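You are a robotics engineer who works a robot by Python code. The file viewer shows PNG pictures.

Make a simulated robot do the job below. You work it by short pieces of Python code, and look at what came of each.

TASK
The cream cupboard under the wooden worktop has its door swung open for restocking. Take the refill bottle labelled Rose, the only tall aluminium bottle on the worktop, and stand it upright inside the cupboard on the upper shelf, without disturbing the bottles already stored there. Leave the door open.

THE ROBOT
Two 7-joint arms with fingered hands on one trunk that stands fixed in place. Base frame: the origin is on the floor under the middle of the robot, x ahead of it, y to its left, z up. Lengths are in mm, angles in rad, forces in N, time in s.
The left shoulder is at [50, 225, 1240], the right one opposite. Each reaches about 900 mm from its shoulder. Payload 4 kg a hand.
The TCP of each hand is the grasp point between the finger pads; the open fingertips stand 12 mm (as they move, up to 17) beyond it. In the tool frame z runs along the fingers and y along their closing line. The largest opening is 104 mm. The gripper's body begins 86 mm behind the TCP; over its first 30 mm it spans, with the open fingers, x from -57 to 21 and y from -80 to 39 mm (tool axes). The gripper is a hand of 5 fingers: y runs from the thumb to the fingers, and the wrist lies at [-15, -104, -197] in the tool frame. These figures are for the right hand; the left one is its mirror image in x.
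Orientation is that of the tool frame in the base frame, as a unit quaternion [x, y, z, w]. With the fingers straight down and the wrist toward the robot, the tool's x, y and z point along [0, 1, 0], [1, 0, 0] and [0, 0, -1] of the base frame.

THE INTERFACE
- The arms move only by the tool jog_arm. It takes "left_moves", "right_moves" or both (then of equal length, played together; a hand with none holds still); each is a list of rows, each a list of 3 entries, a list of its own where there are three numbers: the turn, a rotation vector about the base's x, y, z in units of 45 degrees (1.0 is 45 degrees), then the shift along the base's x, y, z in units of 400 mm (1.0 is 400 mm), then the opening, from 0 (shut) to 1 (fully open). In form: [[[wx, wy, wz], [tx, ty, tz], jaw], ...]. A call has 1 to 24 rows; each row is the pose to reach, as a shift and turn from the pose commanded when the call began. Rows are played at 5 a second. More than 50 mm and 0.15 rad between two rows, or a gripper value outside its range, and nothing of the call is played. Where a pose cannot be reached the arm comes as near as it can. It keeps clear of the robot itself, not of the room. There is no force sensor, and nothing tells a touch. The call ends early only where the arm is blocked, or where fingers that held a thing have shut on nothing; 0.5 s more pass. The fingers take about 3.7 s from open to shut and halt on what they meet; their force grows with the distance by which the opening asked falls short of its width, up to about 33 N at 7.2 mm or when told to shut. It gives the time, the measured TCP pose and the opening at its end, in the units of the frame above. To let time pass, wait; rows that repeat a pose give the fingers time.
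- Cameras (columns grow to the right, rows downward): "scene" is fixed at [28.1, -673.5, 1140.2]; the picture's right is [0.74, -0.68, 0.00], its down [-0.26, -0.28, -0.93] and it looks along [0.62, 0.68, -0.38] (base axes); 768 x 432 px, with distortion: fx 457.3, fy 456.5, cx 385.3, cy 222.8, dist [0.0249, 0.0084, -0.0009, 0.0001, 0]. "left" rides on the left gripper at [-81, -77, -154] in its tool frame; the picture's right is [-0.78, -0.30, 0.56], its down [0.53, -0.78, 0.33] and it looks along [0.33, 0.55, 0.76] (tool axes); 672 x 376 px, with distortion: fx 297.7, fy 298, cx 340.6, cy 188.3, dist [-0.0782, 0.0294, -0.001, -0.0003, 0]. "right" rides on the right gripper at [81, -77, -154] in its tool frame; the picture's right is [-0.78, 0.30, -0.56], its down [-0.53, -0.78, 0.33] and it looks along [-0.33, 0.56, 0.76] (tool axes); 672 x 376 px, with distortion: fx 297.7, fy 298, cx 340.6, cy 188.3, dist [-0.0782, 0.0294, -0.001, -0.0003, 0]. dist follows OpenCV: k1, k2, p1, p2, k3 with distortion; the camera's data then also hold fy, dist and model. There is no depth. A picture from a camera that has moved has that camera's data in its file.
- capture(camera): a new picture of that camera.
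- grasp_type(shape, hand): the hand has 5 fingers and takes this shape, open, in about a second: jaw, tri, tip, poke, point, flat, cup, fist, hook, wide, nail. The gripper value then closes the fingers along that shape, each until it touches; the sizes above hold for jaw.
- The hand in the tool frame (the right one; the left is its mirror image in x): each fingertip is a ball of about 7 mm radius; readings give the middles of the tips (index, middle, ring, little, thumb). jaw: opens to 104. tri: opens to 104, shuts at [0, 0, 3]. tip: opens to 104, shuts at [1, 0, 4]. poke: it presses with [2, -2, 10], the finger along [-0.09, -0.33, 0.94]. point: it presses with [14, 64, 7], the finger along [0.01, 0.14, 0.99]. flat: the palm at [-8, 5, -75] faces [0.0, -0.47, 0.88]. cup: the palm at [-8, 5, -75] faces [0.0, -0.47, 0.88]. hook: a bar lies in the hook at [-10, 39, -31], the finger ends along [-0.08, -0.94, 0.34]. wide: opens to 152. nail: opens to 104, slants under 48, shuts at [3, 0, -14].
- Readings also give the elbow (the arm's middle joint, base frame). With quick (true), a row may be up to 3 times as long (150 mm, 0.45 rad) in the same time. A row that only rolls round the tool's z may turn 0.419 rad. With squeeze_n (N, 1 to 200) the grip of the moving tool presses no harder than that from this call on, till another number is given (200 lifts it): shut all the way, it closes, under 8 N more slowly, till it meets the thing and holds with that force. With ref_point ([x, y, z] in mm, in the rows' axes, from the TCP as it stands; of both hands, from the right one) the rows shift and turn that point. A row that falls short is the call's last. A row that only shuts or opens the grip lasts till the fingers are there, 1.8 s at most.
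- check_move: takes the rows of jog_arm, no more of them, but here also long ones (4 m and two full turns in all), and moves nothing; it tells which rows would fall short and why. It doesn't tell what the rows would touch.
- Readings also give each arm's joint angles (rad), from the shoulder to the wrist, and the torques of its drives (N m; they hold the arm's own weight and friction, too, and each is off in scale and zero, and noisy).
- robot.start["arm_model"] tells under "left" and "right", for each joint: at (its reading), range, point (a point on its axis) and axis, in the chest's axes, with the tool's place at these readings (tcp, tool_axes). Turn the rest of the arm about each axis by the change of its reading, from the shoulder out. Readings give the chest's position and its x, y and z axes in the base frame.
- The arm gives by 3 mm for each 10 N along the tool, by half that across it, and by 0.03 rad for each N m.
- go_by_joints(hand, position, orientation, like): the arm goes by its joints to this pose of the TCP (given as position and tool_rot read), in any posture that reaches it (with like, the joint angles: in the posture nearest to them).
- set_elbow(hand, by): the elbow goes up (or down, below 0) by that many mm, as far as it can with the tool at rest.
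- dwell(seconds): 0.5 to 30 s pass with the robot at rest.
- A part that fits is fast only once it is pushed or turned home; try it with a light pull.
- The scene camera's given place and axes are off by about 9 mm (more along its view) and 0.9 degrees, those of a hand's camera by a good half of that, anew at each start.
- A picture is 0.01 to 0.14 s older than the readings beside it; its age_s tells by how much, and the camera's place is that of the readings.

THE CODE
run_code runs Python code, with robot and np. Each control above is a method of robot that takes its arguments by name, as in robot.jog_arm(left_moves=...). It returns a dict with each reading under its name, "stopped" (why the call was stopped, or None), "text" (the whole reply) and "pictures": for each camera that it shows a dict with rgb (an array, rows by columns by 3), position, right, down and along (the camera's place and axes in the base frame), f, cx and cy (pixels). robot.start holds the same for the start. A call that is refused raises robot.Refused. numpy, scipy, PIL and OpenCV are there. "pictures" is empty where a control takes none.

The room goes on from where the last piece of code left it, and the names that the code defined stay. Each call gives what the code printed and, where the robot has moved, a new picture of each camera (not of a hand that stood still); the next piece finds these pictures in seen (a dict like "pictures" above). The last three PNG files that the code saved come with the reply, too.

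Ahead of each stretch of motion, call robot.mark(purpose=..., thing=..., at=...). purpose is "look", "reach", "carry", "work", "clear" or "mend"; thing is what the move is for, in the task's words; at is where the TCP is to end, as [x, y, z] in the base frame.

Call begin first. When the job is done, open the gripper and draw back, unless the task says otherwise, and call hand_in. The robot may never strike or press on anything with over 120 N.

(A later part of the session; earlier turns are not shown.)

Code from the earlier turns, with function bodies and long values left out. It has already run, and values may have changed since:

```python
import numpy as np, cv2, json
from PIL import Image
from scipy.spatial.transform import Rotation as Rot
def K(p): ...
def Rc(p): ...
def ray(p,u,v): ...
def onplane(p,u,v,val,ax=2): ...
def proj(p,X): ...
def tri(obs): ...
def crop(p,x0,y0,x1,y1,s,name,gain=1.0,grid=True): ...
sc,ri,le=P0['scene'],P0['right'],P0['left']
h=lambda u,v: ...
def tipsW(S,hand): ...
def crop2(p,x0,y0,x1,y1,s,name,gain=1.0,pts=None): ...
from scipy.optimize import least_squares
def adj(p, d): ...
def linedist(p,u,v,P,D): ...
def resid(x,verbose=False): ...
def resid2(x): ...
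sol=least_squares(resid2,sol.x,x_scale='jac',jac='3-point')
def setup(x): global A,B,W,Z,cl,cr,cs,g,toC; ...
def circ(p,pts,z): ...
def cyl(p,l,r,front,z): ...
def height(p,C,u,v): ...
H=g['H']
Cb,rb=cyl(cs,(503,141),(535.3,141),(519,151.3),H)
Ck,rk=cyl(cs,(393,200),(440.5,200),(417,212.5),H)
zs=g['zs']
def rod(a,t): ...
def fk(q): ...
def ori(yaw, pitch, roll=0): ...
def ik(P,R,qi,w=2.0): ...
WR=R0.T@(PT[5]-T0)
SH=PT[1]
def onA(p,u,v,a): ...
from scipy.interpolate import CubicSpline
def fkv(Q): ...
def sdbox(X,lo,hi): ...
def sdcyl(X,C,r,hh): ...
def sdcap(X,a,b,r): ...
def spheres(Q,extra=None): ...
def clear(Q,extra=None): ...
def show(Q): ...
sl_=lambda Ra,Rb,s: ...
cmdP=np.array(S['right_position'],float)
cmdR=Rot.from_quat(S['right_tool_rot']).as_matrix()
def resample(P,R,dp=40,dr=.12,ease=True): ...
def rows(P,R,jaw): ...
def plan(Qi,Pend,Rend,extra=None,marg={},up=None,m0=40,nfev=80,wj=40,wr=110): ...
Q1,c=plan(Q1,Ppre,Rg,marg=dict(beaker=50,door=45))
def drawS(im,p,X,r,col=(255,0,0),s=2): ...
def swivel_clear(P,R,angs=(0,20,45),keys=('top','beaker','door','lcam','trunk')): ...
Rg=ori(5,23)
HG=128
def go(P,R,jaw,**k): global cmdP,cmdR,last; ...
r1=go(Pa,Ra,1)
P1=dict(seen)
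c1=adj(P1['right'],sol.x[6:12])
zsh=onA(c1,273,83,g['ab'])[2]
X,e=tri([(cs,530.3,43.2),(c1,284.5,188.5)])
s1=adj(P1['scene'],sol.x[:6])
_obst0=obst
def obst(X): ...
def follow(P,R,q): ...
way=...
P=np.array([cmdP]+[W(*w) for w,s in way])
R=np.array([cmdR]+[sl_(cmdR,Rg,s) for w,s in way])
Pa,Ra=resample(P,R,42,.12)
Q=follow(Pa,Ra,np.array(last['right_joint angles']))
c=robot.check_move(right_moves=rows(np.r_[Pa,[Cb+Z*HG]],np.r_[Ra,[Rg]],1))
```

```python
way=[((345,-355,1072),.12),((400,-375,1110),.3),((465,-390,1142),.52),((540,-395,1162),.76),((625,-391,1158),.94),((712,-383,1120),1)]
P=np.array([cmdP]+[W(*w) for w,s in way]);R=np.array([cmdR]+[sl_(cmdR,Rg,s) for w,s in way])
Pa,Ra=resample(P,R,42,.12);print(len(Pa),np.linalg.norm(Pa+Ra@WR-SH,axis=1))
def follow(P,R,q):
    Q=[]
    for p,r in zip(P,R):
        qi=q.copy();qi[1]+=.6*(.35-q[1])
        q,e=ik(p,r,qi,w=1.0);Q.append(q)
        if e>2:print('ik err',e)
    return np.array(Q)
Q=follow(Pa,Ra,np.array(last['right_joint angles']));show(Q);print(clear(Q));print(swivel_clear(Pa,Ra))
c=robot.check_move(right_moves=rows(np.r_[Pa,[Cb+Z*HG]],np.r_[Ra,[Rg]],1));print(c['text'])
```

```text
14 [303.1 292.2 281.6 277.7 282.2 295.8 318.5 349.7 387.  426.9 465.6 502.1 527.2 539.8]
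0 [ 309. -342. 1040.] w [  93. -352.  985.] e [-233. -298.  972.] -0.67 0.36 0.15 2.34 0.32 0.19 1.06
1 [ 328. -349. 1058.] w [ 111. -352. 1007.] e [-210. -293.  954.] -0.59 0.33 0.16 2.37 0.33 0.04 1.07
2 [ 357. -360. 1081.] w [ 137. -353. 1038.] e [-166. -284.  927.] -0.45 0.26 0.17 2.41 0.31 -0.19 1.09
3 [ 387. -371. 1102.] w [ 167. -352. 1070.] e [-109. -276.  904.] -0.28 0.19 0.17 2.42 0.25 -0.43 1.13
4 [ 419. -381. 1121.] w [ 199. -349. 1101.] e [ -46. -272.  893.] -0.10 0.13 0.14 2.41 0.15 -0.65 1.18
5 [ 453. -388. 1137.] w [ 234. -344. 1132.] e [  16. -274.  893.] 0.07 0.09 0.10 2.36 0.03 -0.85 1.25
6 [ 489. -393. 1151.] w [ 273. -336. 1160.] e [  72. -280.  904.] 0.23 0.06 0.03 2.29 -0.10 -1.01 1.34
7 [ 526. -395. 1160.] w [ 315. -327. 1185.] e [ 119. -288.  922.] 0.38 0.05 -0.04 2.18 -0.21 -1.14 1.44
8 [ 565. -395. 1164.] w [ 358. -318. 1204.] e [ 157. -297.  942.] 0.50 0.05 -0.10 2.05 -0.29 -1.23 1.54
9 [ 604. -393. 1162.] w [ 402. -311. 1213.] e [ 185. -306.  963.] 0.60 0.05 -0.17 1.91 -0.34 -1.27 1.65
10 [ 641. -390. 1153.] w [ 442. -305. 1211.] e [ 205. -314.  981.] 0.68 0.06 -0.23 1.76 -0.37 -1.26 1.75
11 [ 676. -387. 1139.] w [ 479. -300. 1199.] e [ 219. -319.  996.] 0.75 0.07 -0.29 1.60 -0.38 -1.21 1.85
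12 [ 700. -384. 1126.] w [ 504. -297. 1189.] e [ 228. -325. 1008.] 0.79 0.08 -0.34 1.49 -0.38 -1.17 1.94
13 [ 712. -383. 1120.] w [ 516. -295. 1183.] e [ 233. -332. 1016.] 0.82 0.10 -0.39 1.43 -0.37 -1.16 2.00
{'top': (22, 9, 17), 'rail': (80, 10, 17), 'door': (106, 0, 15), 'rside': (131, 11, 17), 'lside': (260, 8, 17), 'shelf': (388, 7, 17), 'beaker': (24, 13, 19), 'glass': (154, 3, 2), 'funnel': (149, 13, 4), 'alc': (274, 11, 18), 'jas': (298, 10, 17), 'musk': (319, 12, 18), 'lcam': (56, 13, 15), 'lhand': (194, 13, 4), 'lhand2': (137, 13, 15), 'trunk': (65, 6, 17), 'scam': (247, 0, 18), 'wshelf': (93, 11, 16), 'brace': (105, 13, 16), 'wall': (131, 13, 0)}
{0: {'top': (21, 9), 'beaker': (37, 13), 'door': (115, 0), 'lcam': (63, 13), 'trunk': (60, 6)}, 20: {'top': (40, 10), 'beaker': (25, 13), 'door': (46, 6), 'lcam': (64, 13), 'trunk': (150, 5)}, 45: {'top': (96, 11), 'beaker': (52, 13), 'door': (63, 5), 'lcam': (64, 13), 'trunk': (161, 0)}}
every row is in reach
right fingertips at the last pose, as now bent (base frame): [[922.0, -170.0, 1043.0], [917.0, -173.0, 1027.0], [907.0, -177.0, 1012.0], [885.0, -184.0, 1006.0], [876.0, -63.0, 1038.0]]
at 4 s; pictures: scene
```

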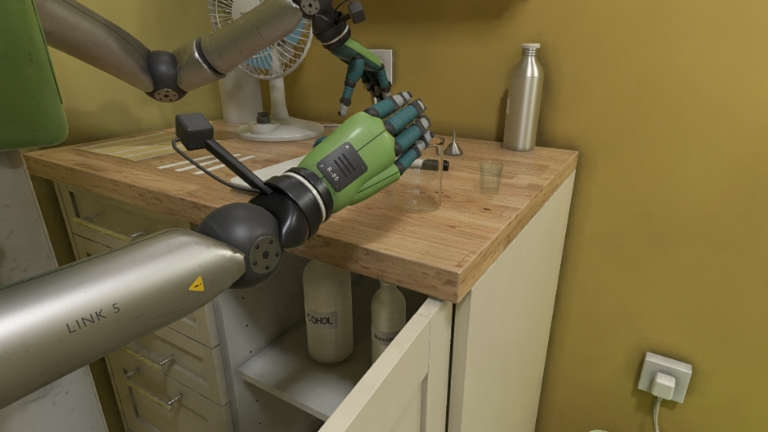

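```python
robot.mark(purpose='reach',thing='refill bottle labelled Rose',at=Pa[-1].round().tolist())
r2=go(Pa,Ra,1)
```

```text
stopped None t 7.1 pos [790.4, -162.3, 1119.2] err [-1.6  0.3 -0.8] [ 0.3 -0.1 -0.1] gap 103.8
q [0.876, 0.211, -0.555, 1.438, -0.283, -1.203, 2.14] tau [18.06, -0.3, 2.82, 5.32, -0.84, 0.89, -0.07] elbowC [ 228.6 -370.2 1033.2] tips [[5.5, 57.9, 3.3], [-10.9, 58.8, 3.5], [-28.1, 58.6, -0.1], [-42.7, 56.7, -19.3], [-0.3, -59.0, 2.5]]
at 7 s; pictures: scene, right
```

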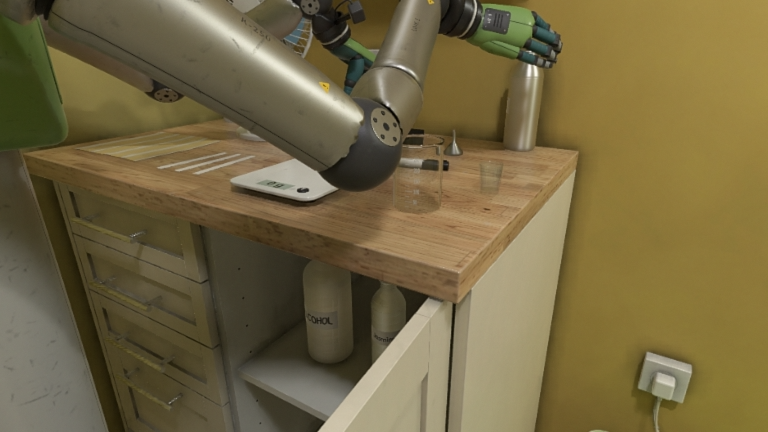

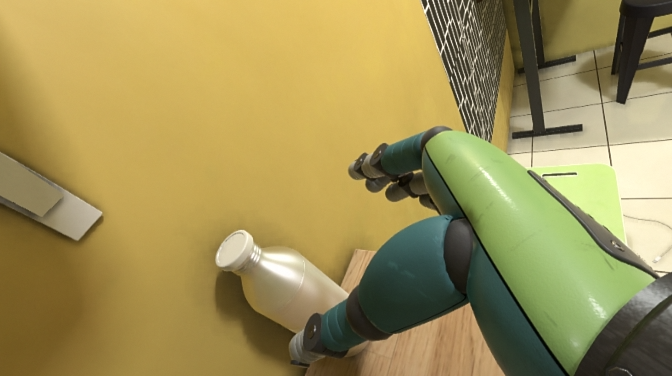

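```python
P2=dict(seen);c2=adj(P2['right'],sol.x[6:12])
X,e=tri([(cs,530.3,43.2),(c1,284.5,188.5),(c2,232,249)]);print('cap',X,toC(X),e)
X2,e=tri([(c1,284.5,188.5),(c2,232,249)]);print('cap',X2,toC(X2),e)
X3,e=tri([(cs,578.3,150.5),(c2,355,249)]);print('corner',toC(X3),e)
X3,e=tri([(c1,256,165.5),(c2,90,227)]);print('bracket',toC(X3),e)
def ring(C,r,z,n=40):
    t=np.linspace(0,2*np.pi,n);return C+np.c_[r*np.cos(t),r*np.sin(t),np.full(n,z)]
def over(p,pc,box,s,name,curves,gain=1):
    crop(p,*box,s,name,gain);im=np.array(Image.open(name))
    for cu in curves:
        q=(proj(pc,cu)-box[:2]+.5)*s;cv2.polylines(im,[q.astype(np.int32)],False,(255,0,0),1)
    Image.fromarray(im).save(name)
Cn=np.r_[X[:2],H]
over(P2['right'],c2,(190,210,400,376),6,'a.png',[ring(Cn,32.8,z) for z in (5,100,145)]+[ring(Cn,17,X[2]-H)])
```

```text
cap [ 895.7 -119.9 1117. ] [ 823.7 -371.8 1117. ] [0.7, 3.6, 3.0]
cap [ 897.5 -120.  1116.5] [ 825.3 -372.4 1116.5] [3.3, 3.3]
corner [ 864.2 -483.4  908.7] [0.8, 0.8]
bracket [ 873.4 -335.7 1200.6] [2.6, 2.6]
at 7 s; pictures: a.png
```

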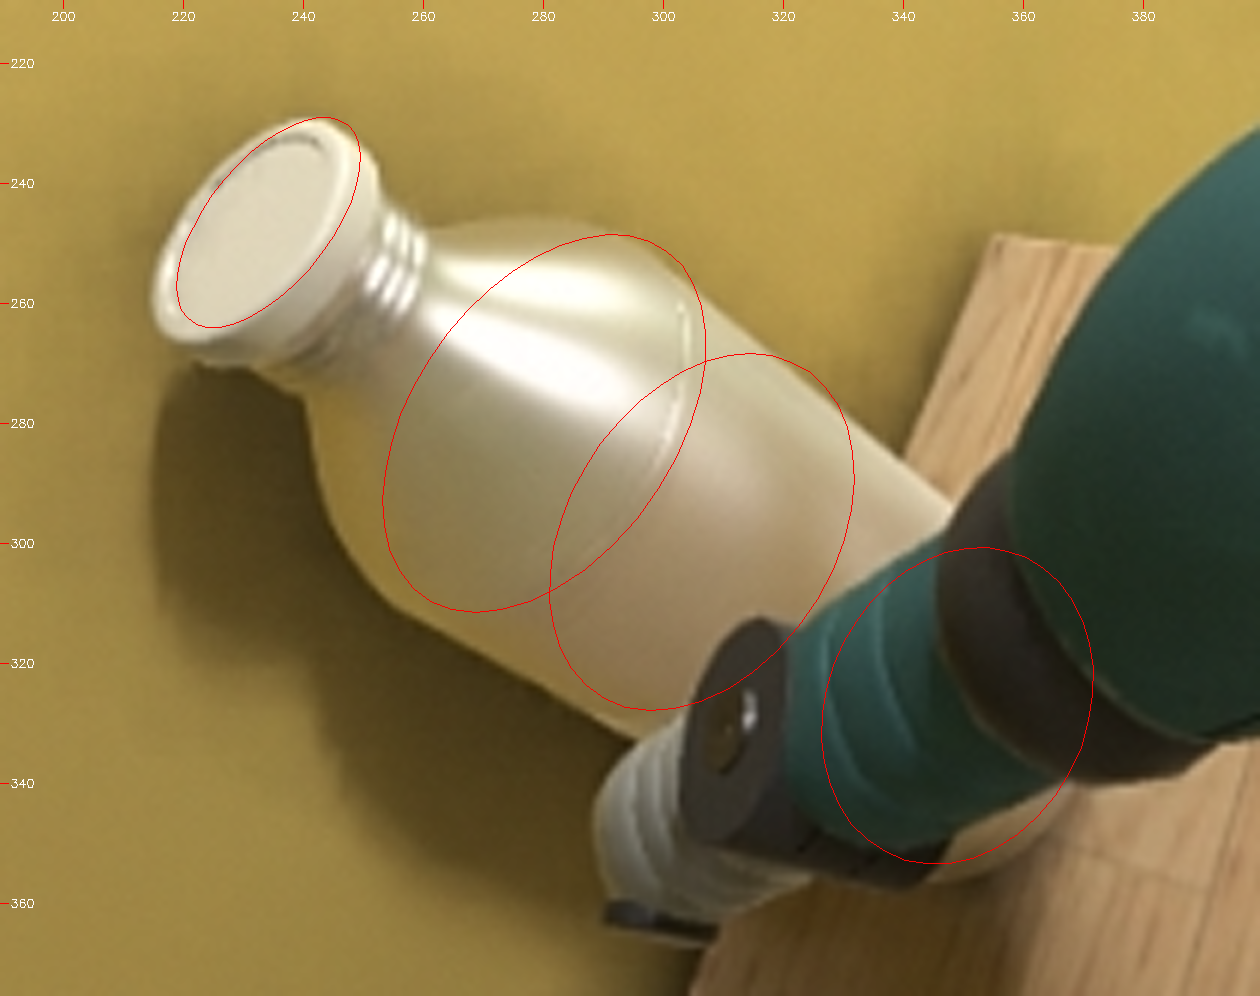

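```python
from scipy.ndimage import map_coordinates,gaussian_filter1d
def edge(p,a,b,w=4,n=14):
    a,b=np.array(a,float),np.array(b,float);d=(b-a)/np.linalg.norm(b-a);nn=np.array([-d[1],d[0]]);t=np.arange(-w,w+.01,.1);out=[]
    im=p['rgb'].astype(float)
    ss=np.linspace(0,1,n)
    for s in ss:
        c=a+(b-a)*s;pr=0
        for o in(-1,0,1):
            q=c+o*d+np.outer(t,nn);pr=pr+np.stack([map_coordinates(im[...,k],[q[:,1],q[:,0]],order=1) for k in range(3)],1)
        gr=np.linalg.norm(gaussian_filter1d(pr,6,axis=0,order=1,mode='nearest'),axis=1);out.append(t[gr.argmax()])
    out=np.array(out);k=np.polyfit(ss,out,1)
    for _ in range(3):
        m=np.abs(out-np.polyval(k,ss))<=max(.4,np.percentile(np.abs(out-np.polyval(k,ss)),70));k=np.polyfit(ss[m],out[m],1)
    return [a+nn*k[1],b+nn*(k[0]+k[1])]
E=dict(sl=edge(sc,(506,114),(503,138),3),sr=edge(sc,(542.5,82),(535.5,140),3),
  l1=edge(P1['right'],(282,221),(304,265),3),r1=edge(P1['right'],(306,211),(325,250),3),
  l2=edge(P2['right'],(258,312.5),(291,331),3),r2=edge(P2['right'],(309,261),(345,291),3))
print(E)
def rb3(x):
    cs_,c1_,c2_=adj(sc,x[:6]),adj(P1['right'],x[6:12]+np.r_[x[-6:-3],0,0,0]),adj(P2['right'],x[6:12]+np.r_[x[-3:],0,0,0])
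    bx,by,r,top=x[31:35];out=[]
    for k,c in dict(sl=cs_,sr=cs_,l1=c1_,r1=c1_,l2=c2_,r2=c2_).items():
        for q in E[k]:
            o,d=ray(c,*q);dd=d[:2]/np.linalg.norm(d[:2]);v=np.array([bx,by])-o[:2]
            out.append((abs(dd[0]*v[1]-dd[1]*v[0])-r)/(np.linalg.norm(v)/np.linalg.norm(d[:2]))*c['f']/.5)
    for c,q in[(cs_,(530.3,43)),(c1_,(284.7,189.3)),(c2_,(231.3,247.7))]:out+=list((proj(c,[bx,by,top])[0]-q)/.7)
    t=np.radians(x[18]);Wc=np.array([x[20]*np.cos(t)-x[21]*np.sin(t),x[20]*np.sin(t)+x[21]*np.cos(t),x[23]])
    out+=list(proj(c2_,Wc)[0]-(355,248.5))
    return np.r_[resid2(x[:31]),out,x[-6:]/.15]
sol3=least_squares(rb3,np.r_[sol.x,896,-119,33,1117,np.zeros(6)],x_scale='jac',jac='3-point')
print(sol3.x[:18],sol3.x[18:31],sol3.x[31:],sol3.fun[-26:]);print(np.sqrt(np.diag(np.linalg.inv(sol3.jac.T@sol3.jac)))[31:35])
Cb=np.r_[sol3.x[31:33],sol3.x[23]];print(toC(Cb))
hz=Rg[:,2]*[1,1,0];hz/=np.linalg.norm(hz)
Pg=Cb+Z*HG+hz*4
P=np.array([cmdP,Pg-hz*70+Z*52,Pg-hz*30+Z*24,Pg]);Pa,Ra=resample(P,np.array([Rg]*4),22)
Q=follow(Pa,Ra,np.array(last['right_joint angles']));show(Q);print(clear(Q));print(swivel_clear(Pa,Ra))
```

```text
{'sl': [array([505.5, 113.9]), array([503., 138.])], 'sr': [array([542.7,  82. ]), array([535.2, 140. ])], 'l1': [array([281.8, 221.1]), array([301.5, 266.2])], 'r1': [array([305.6, 211.2]), array([322.7, 251.1])], 'l2': [array([258.3, 312. ]), array([291.2, 330.6])], 'r2': [array([309., 261.]), array([345.1, 290.9])]}
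[-0.1 -1.  -0.3 -1.8 -4.1 21.4  0.2 -0.3 -0.2  1.1  0.2  8.4 -0.   0.1 -0.1  2.1 -4.2 15.9] [  16.8  242.1  862.9 -485.7  447.5  911.   873.3  318.5  521.6 -445.4   -4.8  175.8  309.5] [ 892.2 -119.8   32.1 1118.7    0.1   -0.    -0.1   -0.     0.     0. ] [ 0.5  0.7  0.7  0.6 -1.6 -1.9 -2.7 -2.9  0.5  1.   0.6  0.9 -0.4 -0.3 -2.8  0.6  0.3  0.2 -0.   0.2  0.6 -0.1 -0.4 -0.1  0.   0.1]
[2.3 1.3 0.4 1.3]
[ 820.3 -370.7  911. ]
0 [ 718. -382. 1116.] w [ 522. -294. 1179.] e [ 233. -371. 1038.] 0.90 0.21 -0.58 1.40 -0.27 -1.19 2.16
1 [ 729. -380. 1109.] w [ 533. -292. 1172.] e [ 238. -369. 1043.] 0.92 0.20 -0.61 1.34 -0.28 -1.16 2.19
2 [ 745. -378. 1098.] w [ 549. -290. 1161.] e [ 246. -363. 1050.] 0.95 0.18 -0.64 1.25 -0.29 -1.11 2.24
3 [ 761. -376. 1087.] w [ 565. -288. 1150.] e [ 255. -357. 1058.] 0.98 0.16 -0.67 1.16 -0.30 -1.06 2.28
4 [ 777. -374. 1076.] w [ 581. -287. 1139.] e [ 265. -350. 1068.] 1.01 0.13 -0.70 1.05 -0.31 -1.01 2.33
5 [ 793. -373. 1064.] w [ 597. -285. 1127.] e [ 275. -340. 1079.] 1.05 0.10 -0.73 0.93 -0.33 -0.95 2.38
6 [ 808. -372. 1052.] w [ 613. -284. 1115.] e [ 286. -328. 1092.] 1.09 0.06 -0.76 0.78 -0.35 -0.88 2.44
7 [ 819. -371. 1043.] w [ 623. -283. 1107.] e [ 294. -318. 1104.] 1.13 0.03 -0.79 0.67 -0.36 -0.82 2.50
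8 [ 824. -370. 1039.] w [ 628. -283. 1102.] e [ 299. -311. 1111.] 1.16 0.01 -0.82 0.60 -0.36 -0.79 2.53
{'top': (70, 0, 17), 'rail': (113, 0, 17), 'door': (127, 0, 17), 'rside': (124, 8, 3), 'lside': (317, 8, 15), 'shelf': (465, 0, 17), 'beaker': (23, 3, 18), 'glass': (128, 6, 20), 'funnel': (78, 8, 13), 'alc': (286, 7, 19), 'jas': (318, 5, 19), 'musk': (323, 5, 19), 'lcam': (47, 2, 15), 'lhand': (125, 8, 15), 'lhand2': (99, 8, 15), 'trunk': (212, 0, 17), 'scam': (405, 0, 17), 'wshelf': (99, 0, 16), 'brace': (84, 8, 16), 'wall': (19, 8, 0)}
{0: {'top': (43, 0), 'beaker': (31, 3), 'door': (183, 0), 'lcam': (49, 3), 'trunk': (149, 0)}, 20: {'top': (55, 0), 'beaker': (19, 2), 'door': (139, 0), 'lcam': (55, 3), 'trunk': (187, 0)}, 45: {'top': (100, 0), 'beaker': (37, 4), 'door': (146, 0), 'lcam': (56, 2), 'trunk': (225, 8)}}
at 7 s; pictures: none, as the robot has not moved
```

```python
CAL=sol3.x.copy();setup(CAL[:31]);H=g['H']
c=robot.check_move(right_moves=rows(Pa,Ra,1));print(c['text'])
assert 'every row is in reach' in c['text']
robot.mark(purpose='reach',thing='refill bottle labelled Rose',at=Pa[-1].round().tolist())
r3=go(Pa,Ra,1)
```

```text
every row is in reach
right fingertips at the last pose, as now bent (base frame): [[922.0, -170.0, 1044.0], [917.0, -173.0, 1028.0], [907.0, -177.0, 1014.0], [885.0, -184.0, 1007.0], [875.0, -63.0, 1039.0]]
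stopped None t 9.3 pos [894.9, -118.9, 1039.7] err [-1.  -0.6  0.7] [ 0.2 -0.3  0.1] gap 103.8
q [1.119, -0.023, -0.667, 0.613, -0.468, -0.773, 2.468] tau [21.68, -1.47, 1.17, 6.04, -0.89, 0.51, -0.06] elbowC [ 296.  -301.1 1100.4] tips [[5.5, 57.9, 3.3], [-10.9, 58.8, 3.5], [-28.1, 58.6, -0.1], [-42.7, 56.7, -19.3], [-0.3, -59.0, 2.5]]
at 9 s; pictures: scene, right
```

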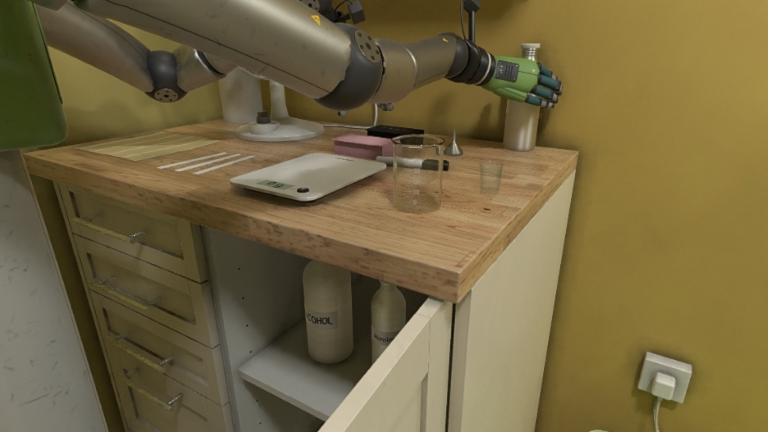

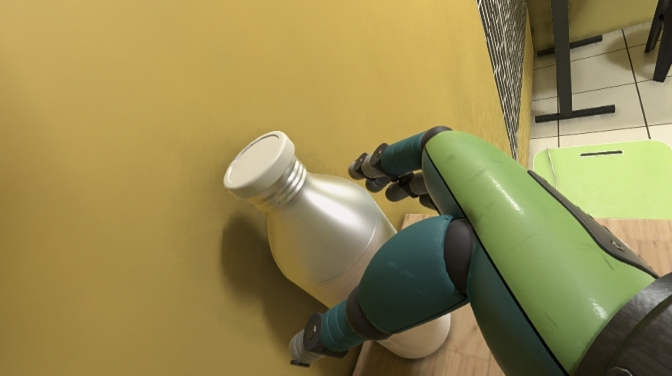

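```python
P3=dict(seen);c3=adj(P3['right'],CAL[6:12]);c2=adj(P2['right'],CAL[6:12])
X2,e=tri([(c2,231.3,247.7),(c3,254.5,159.5)]);print(X2,e)
over(P3['right'],c3,(200,110,480,376),4,'a.png',[ring(Cb,32.3,z) for z in (5,100,146)]+[ring(Cb,17,207.7)])
```

```text
[ 897.2 -119.6 1115.8] [0.3, 0.3]
at 9 s; pictures: a.png
```

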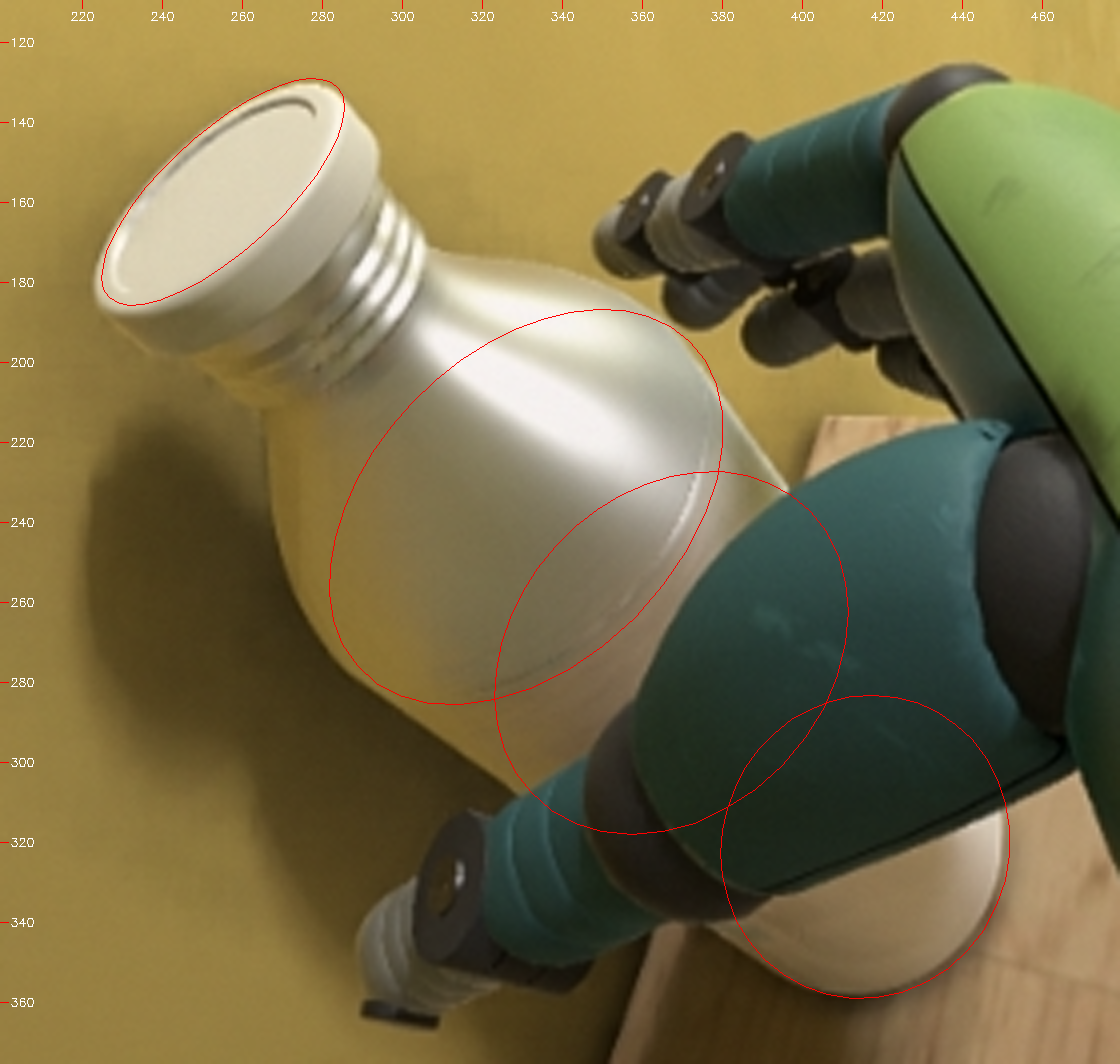

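```python
Pg2=Pg+hz*4
robot.mark(purpose='reach',thing='refill bottle labelled Rose',at=Pg2.round().tolist())
r4=go([Pg2,Pg2],[Rg,Rg],[.85,0])
```

```text
stopped None t 11.8 pos [898.3, -118.3, 1039.2] err [-1.3 -1.5  0.2] [ 0.  -0.1  0. ] gap 49.9
q [1.147, -0.024, -0.728, 0.567, -0.438, -0.763, 2.508] tau [21.19, -1.21, 0.9, 5.25, -0.78, 0.55, 0.11] elbowC [ 300.8 -300.8 1108.5] tips [[6.3, 35.1, 4.9], [-11.2, 37.0, 3.8], [-28.2, 35.7, 0.0], [-42.2, 31.9, -10.9], [0.3, -34.7, 3.1]]
at 12 s; pictures: scene, right
```

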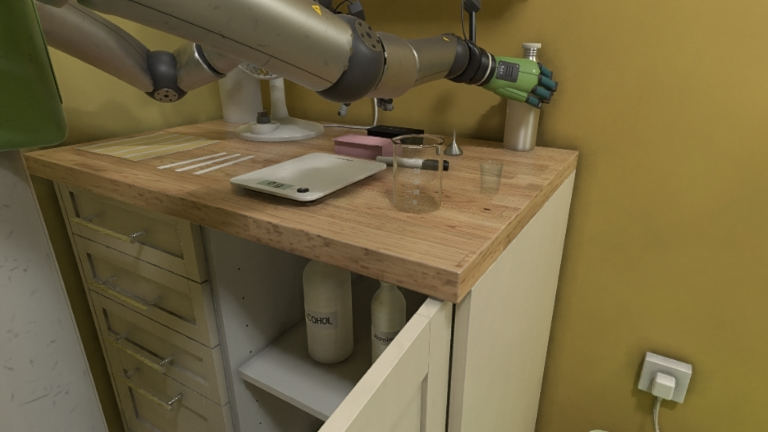

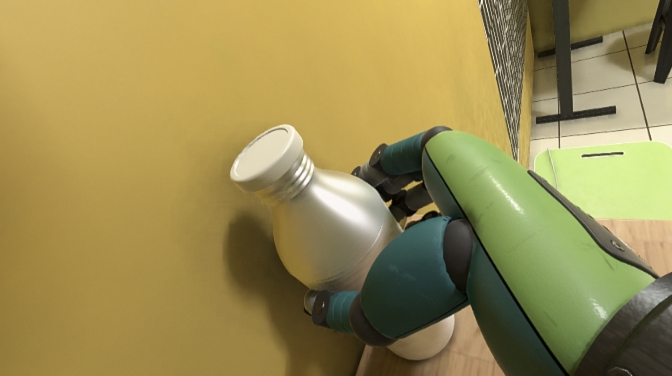

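```python
P4=dict(seen)
Pm=np.array(r4['right_position']);Rm=Rot.from_quat(r4['right_tool_rot']).as_matrix()
Bt=Rm.T@(Cb+[2,0,0]-Pm);Ut=Rm.T@Z;print(Bt,Ut.round(3).tolist())
EX=np.array([np.r_[Bt+Ut*z,r] for z,r in[(26,38),(65,35),(105,35),(150,35),(192,22)]])
Cdest=W(403,-322,zs)
Rp=ori(12,23);Pplace=Cdest-Rp@Bt
Plift=W(712,-405,1122);Rlift=ori(7,23)
Pl=np.array([cmdP,cmdP-hz*6+Z*16,cmdP-hz*42+Z*46-B*3,Plift]);Rl=np.array([Rg,Rg,ori(5.5,23),Rlift])
PaL,RaL=resample(Pl,Rl,24)
QL=follow(PaL,RaL,np.array(last['right_joint angles']));show(QL);print(clear(QL,EX));print(swivel_clear(PaL,RaL))
wp=[QL[-1]]
for w_,y_ in [((520,-480,1130),18),((300,-500,1100),40),((180,-400,1030),55),((165,-330,850),40),((200,-320,690),20)]:
    q,err=ik(W(*w_),ori(y_,23),wp[-1]);wp.append(q);print(q,err)
Pin=Pplace-A*130+Z*22
wp.append(ik(Pin,Rp,wp[-1])[0])
Qi=CubicSpline([0,1,2,3,4,5,5.5],np.array(wp))(np.linspace(0,5.5,26))
Q2,c=plan(Qi,Pin,Rp,extra=EX,up=Ut*.3,marg=dict(beaker=45,door=45,shelf=10,top=40),nfev=120);print(c);show(Q2);print(clear(Q2,EX))
P,R,_=fkv(Q2);print(np.degrees(np.arccos((R@Ut)[:,2].clip(-1,1))));print(np.degrees(np.arctan2(R[:,1,2],R[:,0,2]))-g['th'])
```

```text
[-119.8   -0.2   45.7] [0.922, 0.0, -0.388]
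0 [ 825. -372. 1046.] w [ 630. -284. 1109.] e [ 300. -307. 1111.] 1.15 -0.01 -0.75 0.60 -0.40 -0.79 2.49
1 [ 819. -372. 1059.] w [ 623. -284. 1123.] e [ 295. -320. 1107.] 1.14 0.03 -0.77 0.69 -0.34 -0.84 2.45
2 [ 804. -375. 1074.] w [ 608. -287. 1137.] e [ 284. -340. 1098.] 1.11 0.09 -0.79 0.85 -0.28 -0.92 2.41
3 [ 785. -378. 1085.] w [ 589. -292. 1149.] e [ 271. -362. 1089.] 1.08 0.17 -0.81 1.00 -0.23 -1.00 2.38
4 [ 767. -384. 1095.] w [ 569. -299. 1159.] e [ 258. -382. 1084.] 1.06 0.23 -0.82 1.13 -0.18 -1.05 2.36
5 [ 748. -390. 1105.] w [ 551. -306. 1168.] e [ 246. -399. 1081.] 1.04 0.29 -0.82 1.24 -0.14 -1.10 2.34
6 [ 731. -397. 1113.] w [ 532. -315. 1176.] e [ 233. -415. 1078.] 1.03 0.35 -0.81 1.33 -0.11 -1.14 2.32
7 [ 718. -402. 1119.] w [ 520. -321. 1182.] e [ 224. -425. 1077.] 1.01 0.38 -0.80 1.39 -0.09 -1.16 2.31
8 [ 712. -405. 1122.] w [ 513. -324. 1185.] e [ 220. -429. 1075.] 1.00 0.40 -0.79 1.42 -0.08 -1.17 2.30
{'top': (-4, 0, 17), 'rail': (26, 0, 17), 'door': (148, 8, 22), 'rside': (64, 0, 17), 'lside': (321, 0, 15), 'shelf': (384, 0, 17), 'beaker': (39, 3, 23), 'glass': (136, 0, 25), 'funnel': (70, 4, 17), 'alc': (288, 0, 24), 'jas': (325, 0, 24), 'musk': (288, 7, 17), 'lcam': (53, 1, 26), 'lhand': (128, 0, 15), 'lhand2': (100, 0, 15), 'trunk': (218, 0, 22), 'scam': (363, 8, 22), 'wshelf': (94, 8, 16), 'brace': (56, 2, 21), 'wall': (4, 0, 17)}
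{0: {'top': (42, 8), 'beaker': (28, 6), 'door': (170, 8), 'lcam': (45, 1), 'trunk': (156, 8)}, 20: {'top': (54, 8), 'beaker': (21, 5), 'door': (129, 8), 'lcam': (53, 1), 'trunk': (194, 6)}, 45: {'top': (102, 8), 'beaker': (44, 4), 'door': (144, 8), 'lcam': (60, 0), 'trunk': (227, 0)}}
[ 0.7  1.1 -0.7  2.   0.3 -1.   2.3] 0.02409747192407295
[ 1.3  2.  -1.6  2.2  0.4  0.   2.4] 0.08472578507155029
[ 1.3  2.2 -2.   2.3  0.3  0.4  2.1] 0.019161625829117897
[ 0.7  1.4 -2.2  2.2  1.6  1.2  0.6] 0.07768699362053827
[ 0.3  0.9 -2.   1.7  2.   1.5  0.6] 0.02213908733184917
31368.87660400416
0 [ 712. -405. 1122.] w [ 513. -324. 1185.] e [ 220. -429. 1075.] 1.00 0.40 -0.79 1.42 -0.08 -1.17 2.30
1 [ 698. -411. 1125.] w [ 495. -342. 1188.] e [ 205. -429. 1055.] 0.92 0.40 -0.66 1.49 -0.05 -1.13 2.16
2 [ 684. -418. 1128.] w [ 477. -361. 1191.] e [ 191. -427. 1038.] 0.85 0.41 -0.54 1.55 -0.01 -1.09 2.02
3 [ 669. -425. 1131.] w [ 459. -380. 1193.] e [ 178. -426. 1025.] 0.79 0.41 -0.44 1.61 0.07 -1.06 1.89
4 [ 652. -432. 1133.] w [ 440. -399. 1195.] e [ 164. -429. 1015.] 0.74 0.43 -0.35 1.66 0.16 -1.04 1.77
5 [ 634. -439. 1134.] w [ 420. -420. 1197.] e [ 147. -438. 1010.] 0.70 0.46 -0.29 1.70 0.28 -1.03 1.68
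6 [ 613. -447. 1135.] w [ 398. -441. 1198.] e [ 125. -456. 1012.] 0.66 0.54 -0.26 1.75 0.41 -1.00 1.61
7 [ 588. -455. 1135.] w [ 374. -464. 1198.] e [  93. -484. 1025.] 0.63 0.67 -0.27 1.79 0.57 -0.94 1.60
8 [ 559. -462. 1135.] w [ 345. -486. 1198.] e [  49. -521. 1055.] 0.59 0.85 -0.33 1.83 0.73 -0.83 1.62
9 [ 521. -468. 1133.] w [ 310. -506. 1196.] e [  -6. -555. 1109.] 0.57 1.10 -0.44 1.89 0.90 -0.63 1.67
10 [ 472. -470. 1127.] w [ 264. -523. 1190.] e [ -63. -573. 1184.] 0.57 1.38 -0.62 1.97 1.03 -0.37 1.72
11 [ 408. -466. 1117.] w [ 204. -532. 1180.] e [-115. -566. 1259.] 0.60 1.65 -0.84 2.08 1.12 -0.08 1.72
12 [ 333. -449. 1099.] w [ 133. -526. 1161.] e [-158. -541. 1319.] 0.62 1.88 -1.08 2.21 1.16 0.19 1.65
13 [ 255. -422. 1068.] w [  57. -506. 1130.] e [-181. -516. 1359.] 0.59 2.04 -1.33 2.33 1.17 0.45 1.49
14 [ 188. -390. 1013.] w [  -9. -474. 1075.] e [-174. -520. 1358.] 0.51 2.03 -1.62 2.37 1.18 0.69 1.21
15 [ 156. -354.  954.] w [ -45. -430. 1016.] e [-155. -546. 1306.] 0.48 1.85 -1.85 2.34 1.30 0.86 0.87
16 [ 145. -318.  904.] w [ -61. -379.  966.] e [-125. -564. 1233.] 0.49 1.61 -2.05 2.30 1.46 1.05 0.60
17 [ 149. -289.  861.] w [ -61. -332.  923.] e [ -81. -565. 1157.] 0.54 1.36 -2.21 2.23 1.62 1.28 0.44
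18 [ 160. -268.  827.] w [ -53. -293.  889.] e [ -32. -550. 1097.] 0.58 1.13 -2.31 2.15 1.78 1.49 0.38
19 [ 176. -255.  800.] w [ -39. -263.  863.] e [  11. -527. 1056.] 0.62 0.95 -2.37 2.08 1.93 1.66 0.39
20 [ 193. -250.  779.] w [ -22. -242.  842.] e [  43. -505. 1031.] 0.64 0.82 -2.39 2.01 2.06 1.76 0.43
21 [ 212. -253.  761.] w [  -2. -231.  824.] e [  65. -489. 1019.] 0.66 0.73 -2.39 1.95 2.18 1.82 0.48
22 [ 232. -262.  744.] w [  20. -228.  807.] e [  83. -478. 1013.] 0.69 0.68 -2.39 1.88 2.29 1.83 0.54
23 [ 250. -277.  726.] w [  41. -231.  789.] e [  97. -469. 1010.] 0.71 0.63 -2.39 1.80 2.39 1.82 0.62
24 [ 266. -295.  702.] w [  59. -239.  765.] e [ 107. -460. 1006.] 0.72 0.59 -2.39 1.69 2.47 1.79 0.70
25 [ 278. -321.  672.] w [  73. -257.  735.] e [ 111. -452. 1000.] 0.71 0.56 -2.40 1.55 2.53 1.72 0.79
{'top': (16, 13, 17), 'rail': (57, 23, 21), 'door': (24, 25, 24), 'rside': (53, 25, 2), 'lside': (191, 21, 4), 'shelf': (28, 25, 17), 'beaker': (37, 11, 17), 'glass': (38, 9, 17), 'funnel': (88, 0, 17), 'alc': (181, 24, 4), 'jas': (151, 25, 17), 'musk': (183, 25, 17), 'lcam': (83, 0, 15), 'lhand': (213, 0, 4), 'lhand2': (165, 0, 15), 'trunk': (34, 23, 15), 'scam': (37, 16, 22), 'wshelf': (94, 0, 16), 'brace': (98, 0, 21), 'wall': (117, 0, 17)}
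[0. 0. 0. 0. 0. 0. 0. 0. 0. 0. 0. 0. 0. 0. 0. 0. 0. 0. 0. 0. 0. 0. 0. 0. 0. 0.]
[ 7.  10.4 13.7 17.1 20.5 24.  27.7 31.5 35.4 39.4 43.4 47.  50.2 52.1 52.3 49.8 45.6 40.8 35.9 31.3 27.1 23.2 19.9 16.8 14.  11.9]
at 12 s; pictures: none, as the robot has not moved
```

```python
c=robot.check_move(right_moves=rows(PaL,RaL,0));print(c['text'])
assert 'every row is in reach' in c['text']
robot.mark(purpose='carry',thing='refill bottle labelled Rose',at=PaL[-1].round().tolist())
r5=go(PaL,RaL,0)
```

```text
every row is in reach
right fingertips at the last pose, as now bent (base frame): [[818.0, -212.0, 1126.0], [813.0, -216.0, 1111.0], [803.0, -219.0, 1097.0], [786.0, -222.0, 1088.0], [787.0, -149.0, 1122.0]]
stopped None t 14.0 pos [798.9, -182.2, 1122.0] err [ 0.3 -0.1  0. ] [-0.2  0.2  0.1] gap 49.5
q [0.92, 0.309, -0.618, 1.424, -0.161, -1.155, 2.157] tau [22.29, 0.16, 4.99, 6.51, -1.41, 1.38, 0.07] elbowC [ 221.9 -402.6 1050.1] tips [[5.2, 34.9, 4.3], [-12.2, 36.8, 4.2], [-27.5, 36.0, 0.1], [-42.2, 31.9, -10.9], [-1.2, -35.6, 3.1]]
at 14 s; pictures: scene, right
```

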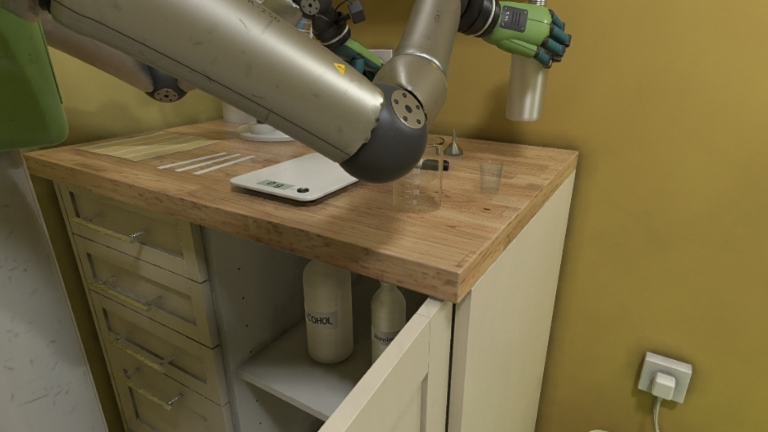

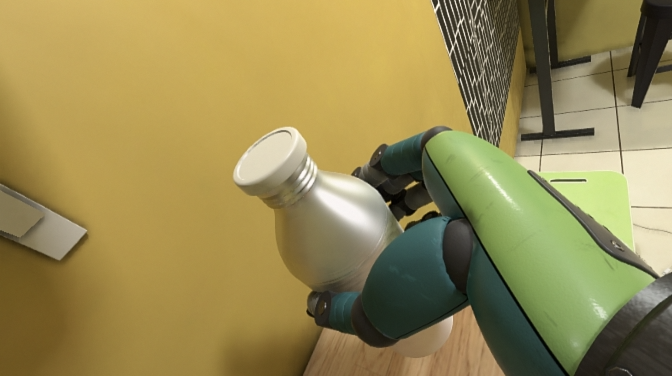

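```python
P5=dict(seen)
qn=np.array(last['right_joint angles'])
wp=[qn]
for w_,y_,p_,seed in [((540,-470,1130),18,21,[.3,.5,-.1,2,.2,-1,1.6]),((330,-480,1100),35,18,[-.4,.6,.3,2.3,.5,-.6,1.4]),((190,-390,1020),48,16,[-.9,.5,.5,2.3,.5,0,1.3]),((165,-330,850),35,19,[-.9,.4,.1,2.1,.3,.3,1.3]),((200,-320,700),18,23,[-.6,.3,0,1.7,0,.3,1.4])]:
    q,err=ik(W(*w_),ori(y_,p_),np.array(seed));wp.append(q);print(q.round(2).tolist(),err)
wp.append(ik(Pin,Rp,wp[-1])[0])
Qi=CubicSpline([0,1,2,3,4,5,5.5],np.array(wp))(np.linspace(0,5.5,26))
Q2,c=plan(Qi,Pin,Rp,extra=EX,up=Ut*.08,marg=dict(beaker=45,door=45,shelf=10,top=45,scam=120),nfev=120);print(c);show(Q2);print(clear(Q2,EX))
P,R,_=fkv(Q2);print(np.degrees(np.arccos((R@Ut)[:,2].clip(-1,1))));print(np.degrees(np.arctan2(R[:,1,2],R[:,0,2]))-g['th'])
```

```text
[0.44, 0.48, -0.05, 2.0, 0.23, -1.13, 1.66] 0.004674774494074331
[-0.5, 0.78, 0.65, 2.29, 1.15, -0.68, 1.26] 0.0349518596501429
[-0.84, 0.28, 0.83, 2.36, 1.85, -0.88, 0.3] 0.06670805033223151
[-1.12, 0.53, 0.12, 2.14, 0.35, 0.3, 1.4] 0.005978421537121019
[-0.78, 0.05, 0.09, 1.7, 0.06, 0.32, 1.37] 0.005909024065280221
12133.781435548499
0 [ 711. -406. 1120.] w [ 513. -324. 1184.] e [ 221. -401. 1048.] 0.92 0.31 -0.62 1.42 -0.16 -1.16 2.16
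1 [ 668. -417. 1126.] w [ 463. -353. 1190.] e [ 185. -415. 1021.] 0.79 0.37 -0.47 1.62 -0.06 -1.15 1.99
2 [ 623. -429. 1131.] w [ 414. -381. 1194.] e [ 150. -424. 1000.] 0.67 0.42 -0.33 1.78 0.06 -1.14 1.83
3 [ 577. -440. 1135.] w [ 365. -409. 1198.] e [ 114. -432.  984.] 0.56 0.47 -0.18 1.92 0.22 -1.15 1.69
4 [ 531. -450. 1138.] w [ 317. -436. 1201.] e [  75. -441.  975.] 0.45 0.53 -0.04 2.03 0.41 -1.15 1.56
5 [ 484. -459. 1140.] w [ 269. -461. 1202.] e [  32. -451.  972.] 0.33 0.59 0.11 2.11 0.61 -1.14 1.46
6 [ 436. -464. 1139.] w [ 223. -483. 1202.] e [ -13. -456.  971.] 0.18 0.65 0.28 2.18 0.81 -1.13 1.35
7 [ 389. -466. 1136.] w [ 177. -500. 1199.] e [ -57. -452.  971.] 0.03 0.67 0.46 2.23 1.02 -1.12 1.23
8 [ 343. -463. 1129.] w [ 134. -511. 1193.] e [ -99. -438.  970.] -0.13 0.66 0.63 2.27 1.22 -1.13 1.09
9 [ 298. -456. 1119.] w [  93. -517. 1182.] e [-135. -415.  966.] -0.26 0.61 0.79 2.31 1.40 -1.15 0.95
10 [ 256. -446. 1107.] w [  55. -520. 1169.] e [-168. -387.  965.] -0.39 0.54 0.91 2.33 1.56 -1.19 0.80
11 [ 219. -434. 1090.] w [  22. -519. 1152.] e [-201. -357.  970.] -0.51 0.47 1.00 2.33 1.71 -1.21 0.65
12 [ 188. -418. 1066.] w [  -5. -512. 1128.] e [-233. -324.  980.] -0.64 0.40 1.03 2.34 1.82 -1.20 0.49
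13 [ 166. -398. 1036.] w [ -25. -497. 1097.] e [-260. -289.  993.] -0.75 0.32 0.99 2.34 1.88 -1.17 0.33
14 [ 152. -374. 1002.] w [ -38. -474. 1062.] e [-279. -254. 1008.] -0.85 0.24 0.91 2.34 1.89 -1.12 0.17
15 [ 144. -350.  965.] w [ -49. -445. 1026.] e [-291. -220. 1021.] -0.92 0.16 0.80 2.33 1.87 -1.05 0.02
16 [ 140. -327.  927.] w [ -57. -415.  989.] e [-294. -189. 1029.] -0.96 0.08 0.69 2.30 1.84 -0.98 -0.12
17 [ 141. -311.  888.] w [ -60. -388.  950.] e [-292. -166. 1031.] -0.98 0.02 0.58 2.24 1.82 -0.90 -0.25
18 [ 148. -305.  850.] w [ -57. -369.  913.] e [-289. -163. 1029.] -0.97 0.02 0.48 2.16 1.84 -0.78 -0.36
19 [ 163. -306.  816.] w [ -45. -354.  882.] e [-284. -171. 1020.] -0.95 0.04 0.38 2.08 1.87 -0.63 -0.43
20 [ 184. -310.  786.] w [ -25. -340.  857.] e [-274. -181. 1006.] -0.89 0.06 0.29 2.01 1.87 -0.47 -0.44
21 [ 212. -315.  762.] w [   3. -326.  840.] e [-261. -195.  990.] -0.83 0.10 0.19 1.96 1.81 -0.29 -0.38
22 [ 241. -318.  745.] w [  33. -309.  828.] e [-248. -219.  976.] -0.76 0.16 0.07 1.92 1.68 -0.07 -0.22
23 [ 261. -320.  727.] w [  54. -292.  807.] e [-233. -247.  964.] -0.69 0.23 -0.08 1.85 1.52 0.16 -0.00
24 [ 272. -321.  702.] w [  66. -274.  775.] e [-213. -267.  951.] -0.61 0.28 -0.21 1.72 1.39 0.37 0.20
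25 [ 278. -321.  672.] w [  73. -258.  735.] e [-189. -275.  937.] -0.52 0.29 -0.32 1.55 1.29 0.56 0.38
{'top': (33, 21, 21), 'rail': (46, 23, 21), 'door': (38, 17, 11), 'rside': (52, 25, 2), 'lside': (246, 25, 4), 'shelf': (28, 25, 17), 'beaker': (43, 7, 17), 'glass': (39, 4, 17), 'funnel': (88, 0, 17), 'alc': (183, 25, 4), 'jas': (151, 25, 17), 'musk': (183, 25, 17), 'lcam': (83, 0, 15), 'lhand': (213, 0, 4), 'lhand2': (166, 0, 15), 'trunk': (57, 25, 15), 'scam': (134, 8, 22), 'wshelf': (96, 0, 16), 'brace': (100, 0, 21), 'wall': (118, 0, 17)}
[0.3 0.  0.  0.  0.  0.  0.  0.  0.  0.  0.  0.  0.3 0.6 0.7 0.5 0.2 0.  0.  1.  2.5 4.4 5.4 4.8 2.8 0. ]
[ 6.9 11.7 16.3 20.9 25.4 29.9 34.1 38.2 42.1 45.8 49.3 52.5 55.1 56.6 56.8 55.5 53.2 50.  46.3 42.1 37.7 33.1 28.  22.4 17.  12. ]
at 14 s; pictures: none, as the robot has not moved
```

```python
way=[(623,-430,1134,16),(531,-452,1142,25),(436,-467,1143,34),(343,-466,1131,42),(256,-448,1108,49),(186,-416,1066,55),(152,-368,1002,56),(141,-321,927,51),(146,-300,850,43),(164,-301,775,33),(204,-311,712,22),(270,-321,677,13)]
P=np.array([cmdP]+[W(*w[:3]) for w in way]);R=np.array([cmdR]+[ori(w[3],23) for w in way])
Pa,Ra=resample(P,R,48,.13);print(len(Pa),np.linalg.norm(np.diff(np.r_[[cmdP],Pa],axis=0),axis=1),np.linalg.norm(Pa+Ra@WR-SH,axis=1))
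Q=follow(Pa,Ra,qn);show(Q);print(clear(Q,EX))
c=robot.check_move(right_moves=rows(Pa,Ra,0)[:24]);print(c['text'])
c=robot.check_move(right_moves=rows(np.r_[P[1:],[Pplace]],np.r_[R[1:],[Rp]],0));print(c['text'])
```

```text
24 [16.5 33.  47.1 47.1 47.2 47.2 47.1 47.2 47.2 47.1 47.4 47.8 46.7 47.2 47.9 47.2 47.  47.4 47.1 47.5 47.8 46.3 33.3 16.9] [525.6 495.5 456.3 421.9 392.8 369.5 351.2 336.5 324.4 314.1 306.9 303.3 300.  295.4 293.2 298.  315.  343.9 379.5 417.3 453.6 482.1 498.5 506.9]
0 [ 696. -410. 1124.] w [ 495. -334. 1187.] e [ 208. -415. 1045.] 0.89 0.36 -0.61 1.50 -0.11 -1.16 2.14
1 [ 665. -419. 1129.] w [ 460. -354. 1192.] e [ 180. -439. 1039.] 0.84 0.45 -0.58 1.63 -0.02 -1.16 2.09
2 [ 620. -431. 1134.] w [ 411. -383. 1198.] e [ 136. -469. 1034.] 0.75 0.58 -0.51 1.79 0.13 -1.14 2.02
3 [ 574. -442. 1139.] w [ 362. -411. 1202.] e [  90. -490. 1031.] 0.64 0.70 -0.39 1.92 0.28 -1.10 1.94
4 [ 528. -453. 1142.] w [ 314. -438. 1205.] e [  43. -502. 1028.] 0.49 0.78 -0.23 2.03 0.44 -1.05 1.83
5 [ 482. -461. 1144.] w [ 267. -463. 1207.] e [  -1. -500. 1017.] 0.32 0.81 -0.01 2.11 0.63 -1.02 1.67
6 [ 435. -467. 1143.] w [ 221. -485. 1206.] e [ -34. -481.  996.] 0.15 0.76 0.24 2.18 0.84 -1.05 1.44
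7 [ 388. -469. 1138.] w [ 176. -503. 1202.] e [ -57. -453.  972.] 0.03 0.67 0.46 2.23 1.03 -1.13 1.23
8 [ 342. -466. 1131.] w [ 133. -514. 1194.] e [ -75. -424.  953.] -0.05 0.58 0.65 2.27 1.20 -1.23 1.05
9 [ 296. -458. 1121.] w [  91. -520. 1184.] e [ -94. -395.  940.] -0.13 0.50 0.81 2.30 1.35 -1.32 0.91
10 [ 253. -447. 1107.] w [  51. -521. 1170.] e [-113. -364.  930.] -0.21 0.41 0.94 2.33 1.50 -1.41 0.79
11 [ 212. -432. 1087.] w [  15. -518. 1150.] e [-134. -328.  924.] -0.29 0.32 1.05 2.34 1.62 -1.49 0.65
12 [ 180. -411. 1059.] w [ -12. -506. 1123.] e [-154. -285.  921.] -0.37 0.22 1.10 2.35 1.70 -1.54 0.52
13 [ 160. -385. 1025.] w [ -31. -483. 1089.] e [-170. -233.  924.] -0.46 0.08 1.10 2.36 1.71 -1.55 0.37
14 [ 148. -358.  988.] w [ -44. -453. 1051.] e [-183. -176.  936.] -0.55 -0.06 1.05 2.37 1.68 -1.51 0.21
15 [ 142. -332.  949.] w [ -54. -418. 1012.] e [-193. -124.  956.] -0.64 -0.19 0.97 2.36 1.64 -1.43 0.04
16 [ 141. -313.  906.] w [ -61. -385.  969.] e [-201.  -86.  978.] -0.73 -0.29 0.86 2.30 1.61 -1.31 -0.13
17 [ 145. -301.  860.] w [ -63. -357.  923.] e [-207.  -68.  993.] -0.79 -0.33 0.74 2.20 1.61 -1.15 -0.28
18 [ 153. -298.  814.] w [ -59. -333.  877.] e [-209.  -64.  997.] -0.81 -0.33 0.64 2.08 1.66 -0.97 -0.42
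19 [ 167. -302.  768.] w [ -48. -312.  832.] e [-203.  -67.  991.] -0.78 -0.32 0.56 1.94 1.75 -0.81 -0.56
20 [ 190. -308.  727.] w [ -24. -292.  790.] e [-183.  -69.  976.] -0.71 -0.33 0.51 1.80 1.86 -0.66 -0.72
21 [ 225. -315.  697.] w [  14. -276.  761.] e [-154.  -70.  959.] -0.61 -0.36 0.48 1.69 1.96 -0.54 -0.86
22 [ 254. -319.  683.] w [  46. -266.  746.] e [-131.  -73.  948.] -0.54 -0.37 0.45 1.62 2.06 -0.46 -0.98
23 [ 270. -321.  677.] w [  64. -261.  740.] e [-121.  -76.  942.] -0.51 -0.36 0.43 1.58 2.15 -0.41 -1.07
{'top': (41, 12, 17), 'rail': (90, 23, 21), 'door': (29, 8, 22), 'rside': (54, 23, 2), 'lside': (245, 22, 4), 'shelf': (37, 23, 17), 'beaker': (46, 7, 17), 'glass': (43, 4, 17), 'funnel': (94, 0, 17), 'alc': (190, 23, 4), 'jas': (159, 23, 17), 'musk': (191, 23, 17), 'lcam': (96, 0, 15), 'lhand': (218, 0, 4), 'lhand2': (179, 0, 15), 'trunk': (-73, 23, 22), 'scam': (131, 6, 22), 'wshelf': (97, 0, 16), 'brace': (109, 0, 21), 'wall': (133, 0, 17)}
every row is in reach
right fingertips at the last pose, as now bent (base frame): [[373.0, -257.0, 680.0], [368.0, -262.0, 665.0], [359.0, -266.0, 653.0], [343.0, -271.0, 643.0], [335.0, -198.0, 675.0]]
every row is in reach
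right fingertips at the last pose, as now bent (base frame): [[504.0, -218.0, 653.0], [499.0, -223.0, 638.0], [491.0, -226.0, 625.0], [474.0, -231.0, 616.0], [468.0, -158.0, 648.0]]
at 14 s; pictures: scene
```

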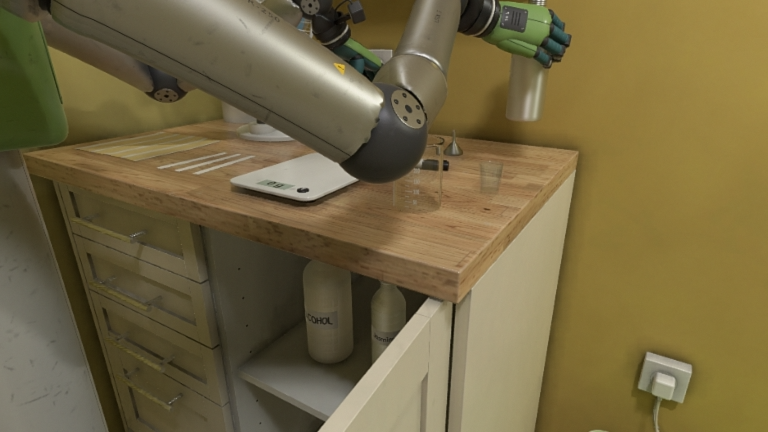

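```python
Pw,Rw=P.copy(),R.copy()
Pa,Ra=resample(Pw[:8],Rw[:8],46,.13);print(len(Pa))
c=robot.check_move(right_moves=rows(Pa,Ra,0));assert 'every row is in reach' in c['text']
robot.mark(purpose='carry',thing='refill bottle labelled Rose',at=Pa[-1].round().tolist())
r6=go(Pa,Ra,0)
```

```text
17
stopped None t 18.1 pos [248.7, -307.9, 1003.6] err [-3.1  0.5  1.6] [ 0.2  0.  -0.1] gap 49.3
q [-0.887, 0.229, 0.904, 2.374, 1.881, -1.08, 0.164] tau [-3.27, 4.81, 3.46, 6.17, 1.63, 0.87, 0.19] elbowC [-288.6 -245.3 1016.9] tips [[5.2, 34.9, 4.3], [-11.0, 37.7, 4.1], [-28.2, 36.0, 1.2], [-42.2, 31.9, -10.9], [-0.1, -35.3, 2.9]]
at 18 s; pictures: scene, right
```

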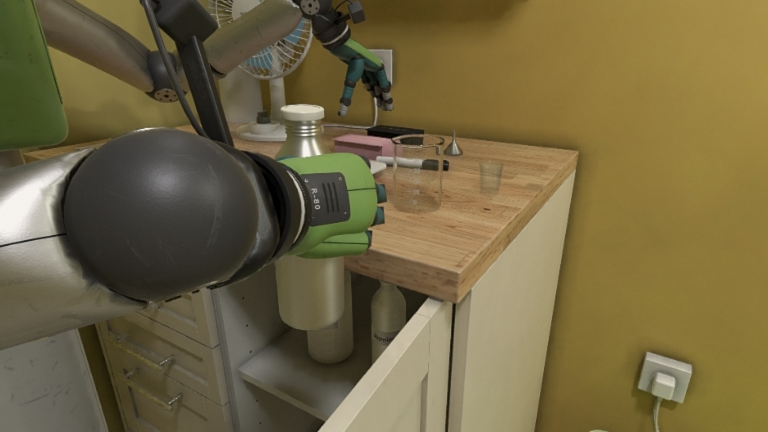

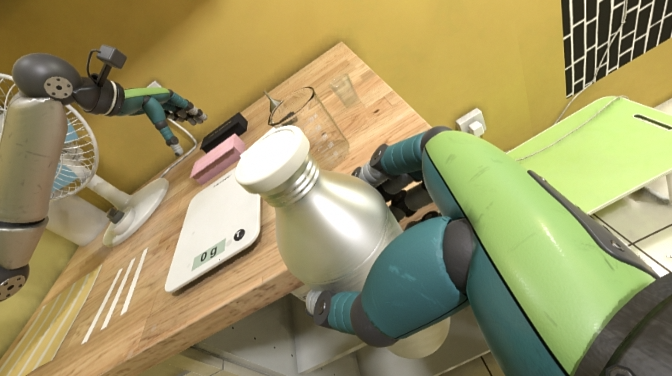

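```python
P6=dict(seen)
def pose(r):return np.array(r['right_position']),Rot.from_quat(r['right_tool_rot']).as_matrix()
def brings(Pm,Rm,Bt,Ut):
    U=Rm@Ut;C=Pm+Rm@Bt;e1=np.cross(U,[1,0,0]);e1/=np.linalg.norm(e1);e2=np.cross(U,e1);t=np.linspace(0,2*np.pi,50)
    return [C+U*z+r*(np.outer(np.cos(t),e1)+np.outer(np.sin(t),e2)) for z,r in[(5,32.3),(60,32.3),(146,32.3),(207.7,17)]]
c6=adj(P6['right'],CAL[6:12])
over(P6['scene'],cs,(250,90,400,345),4,'a.png',brings(*pose(r6),Bt,Ut),1.3)
over(P6['right'],c6,(200,110,480,376),4,'b.png',brings(*pose(r6),Bt,Ut))
over(P5['scene'],cs,(480,0,590,135),7,'c.png',brings(*pose(r5),Bt,Ut),1.3)
```

```text
at 18 s; pictures: a.png, b.png, c.png
```

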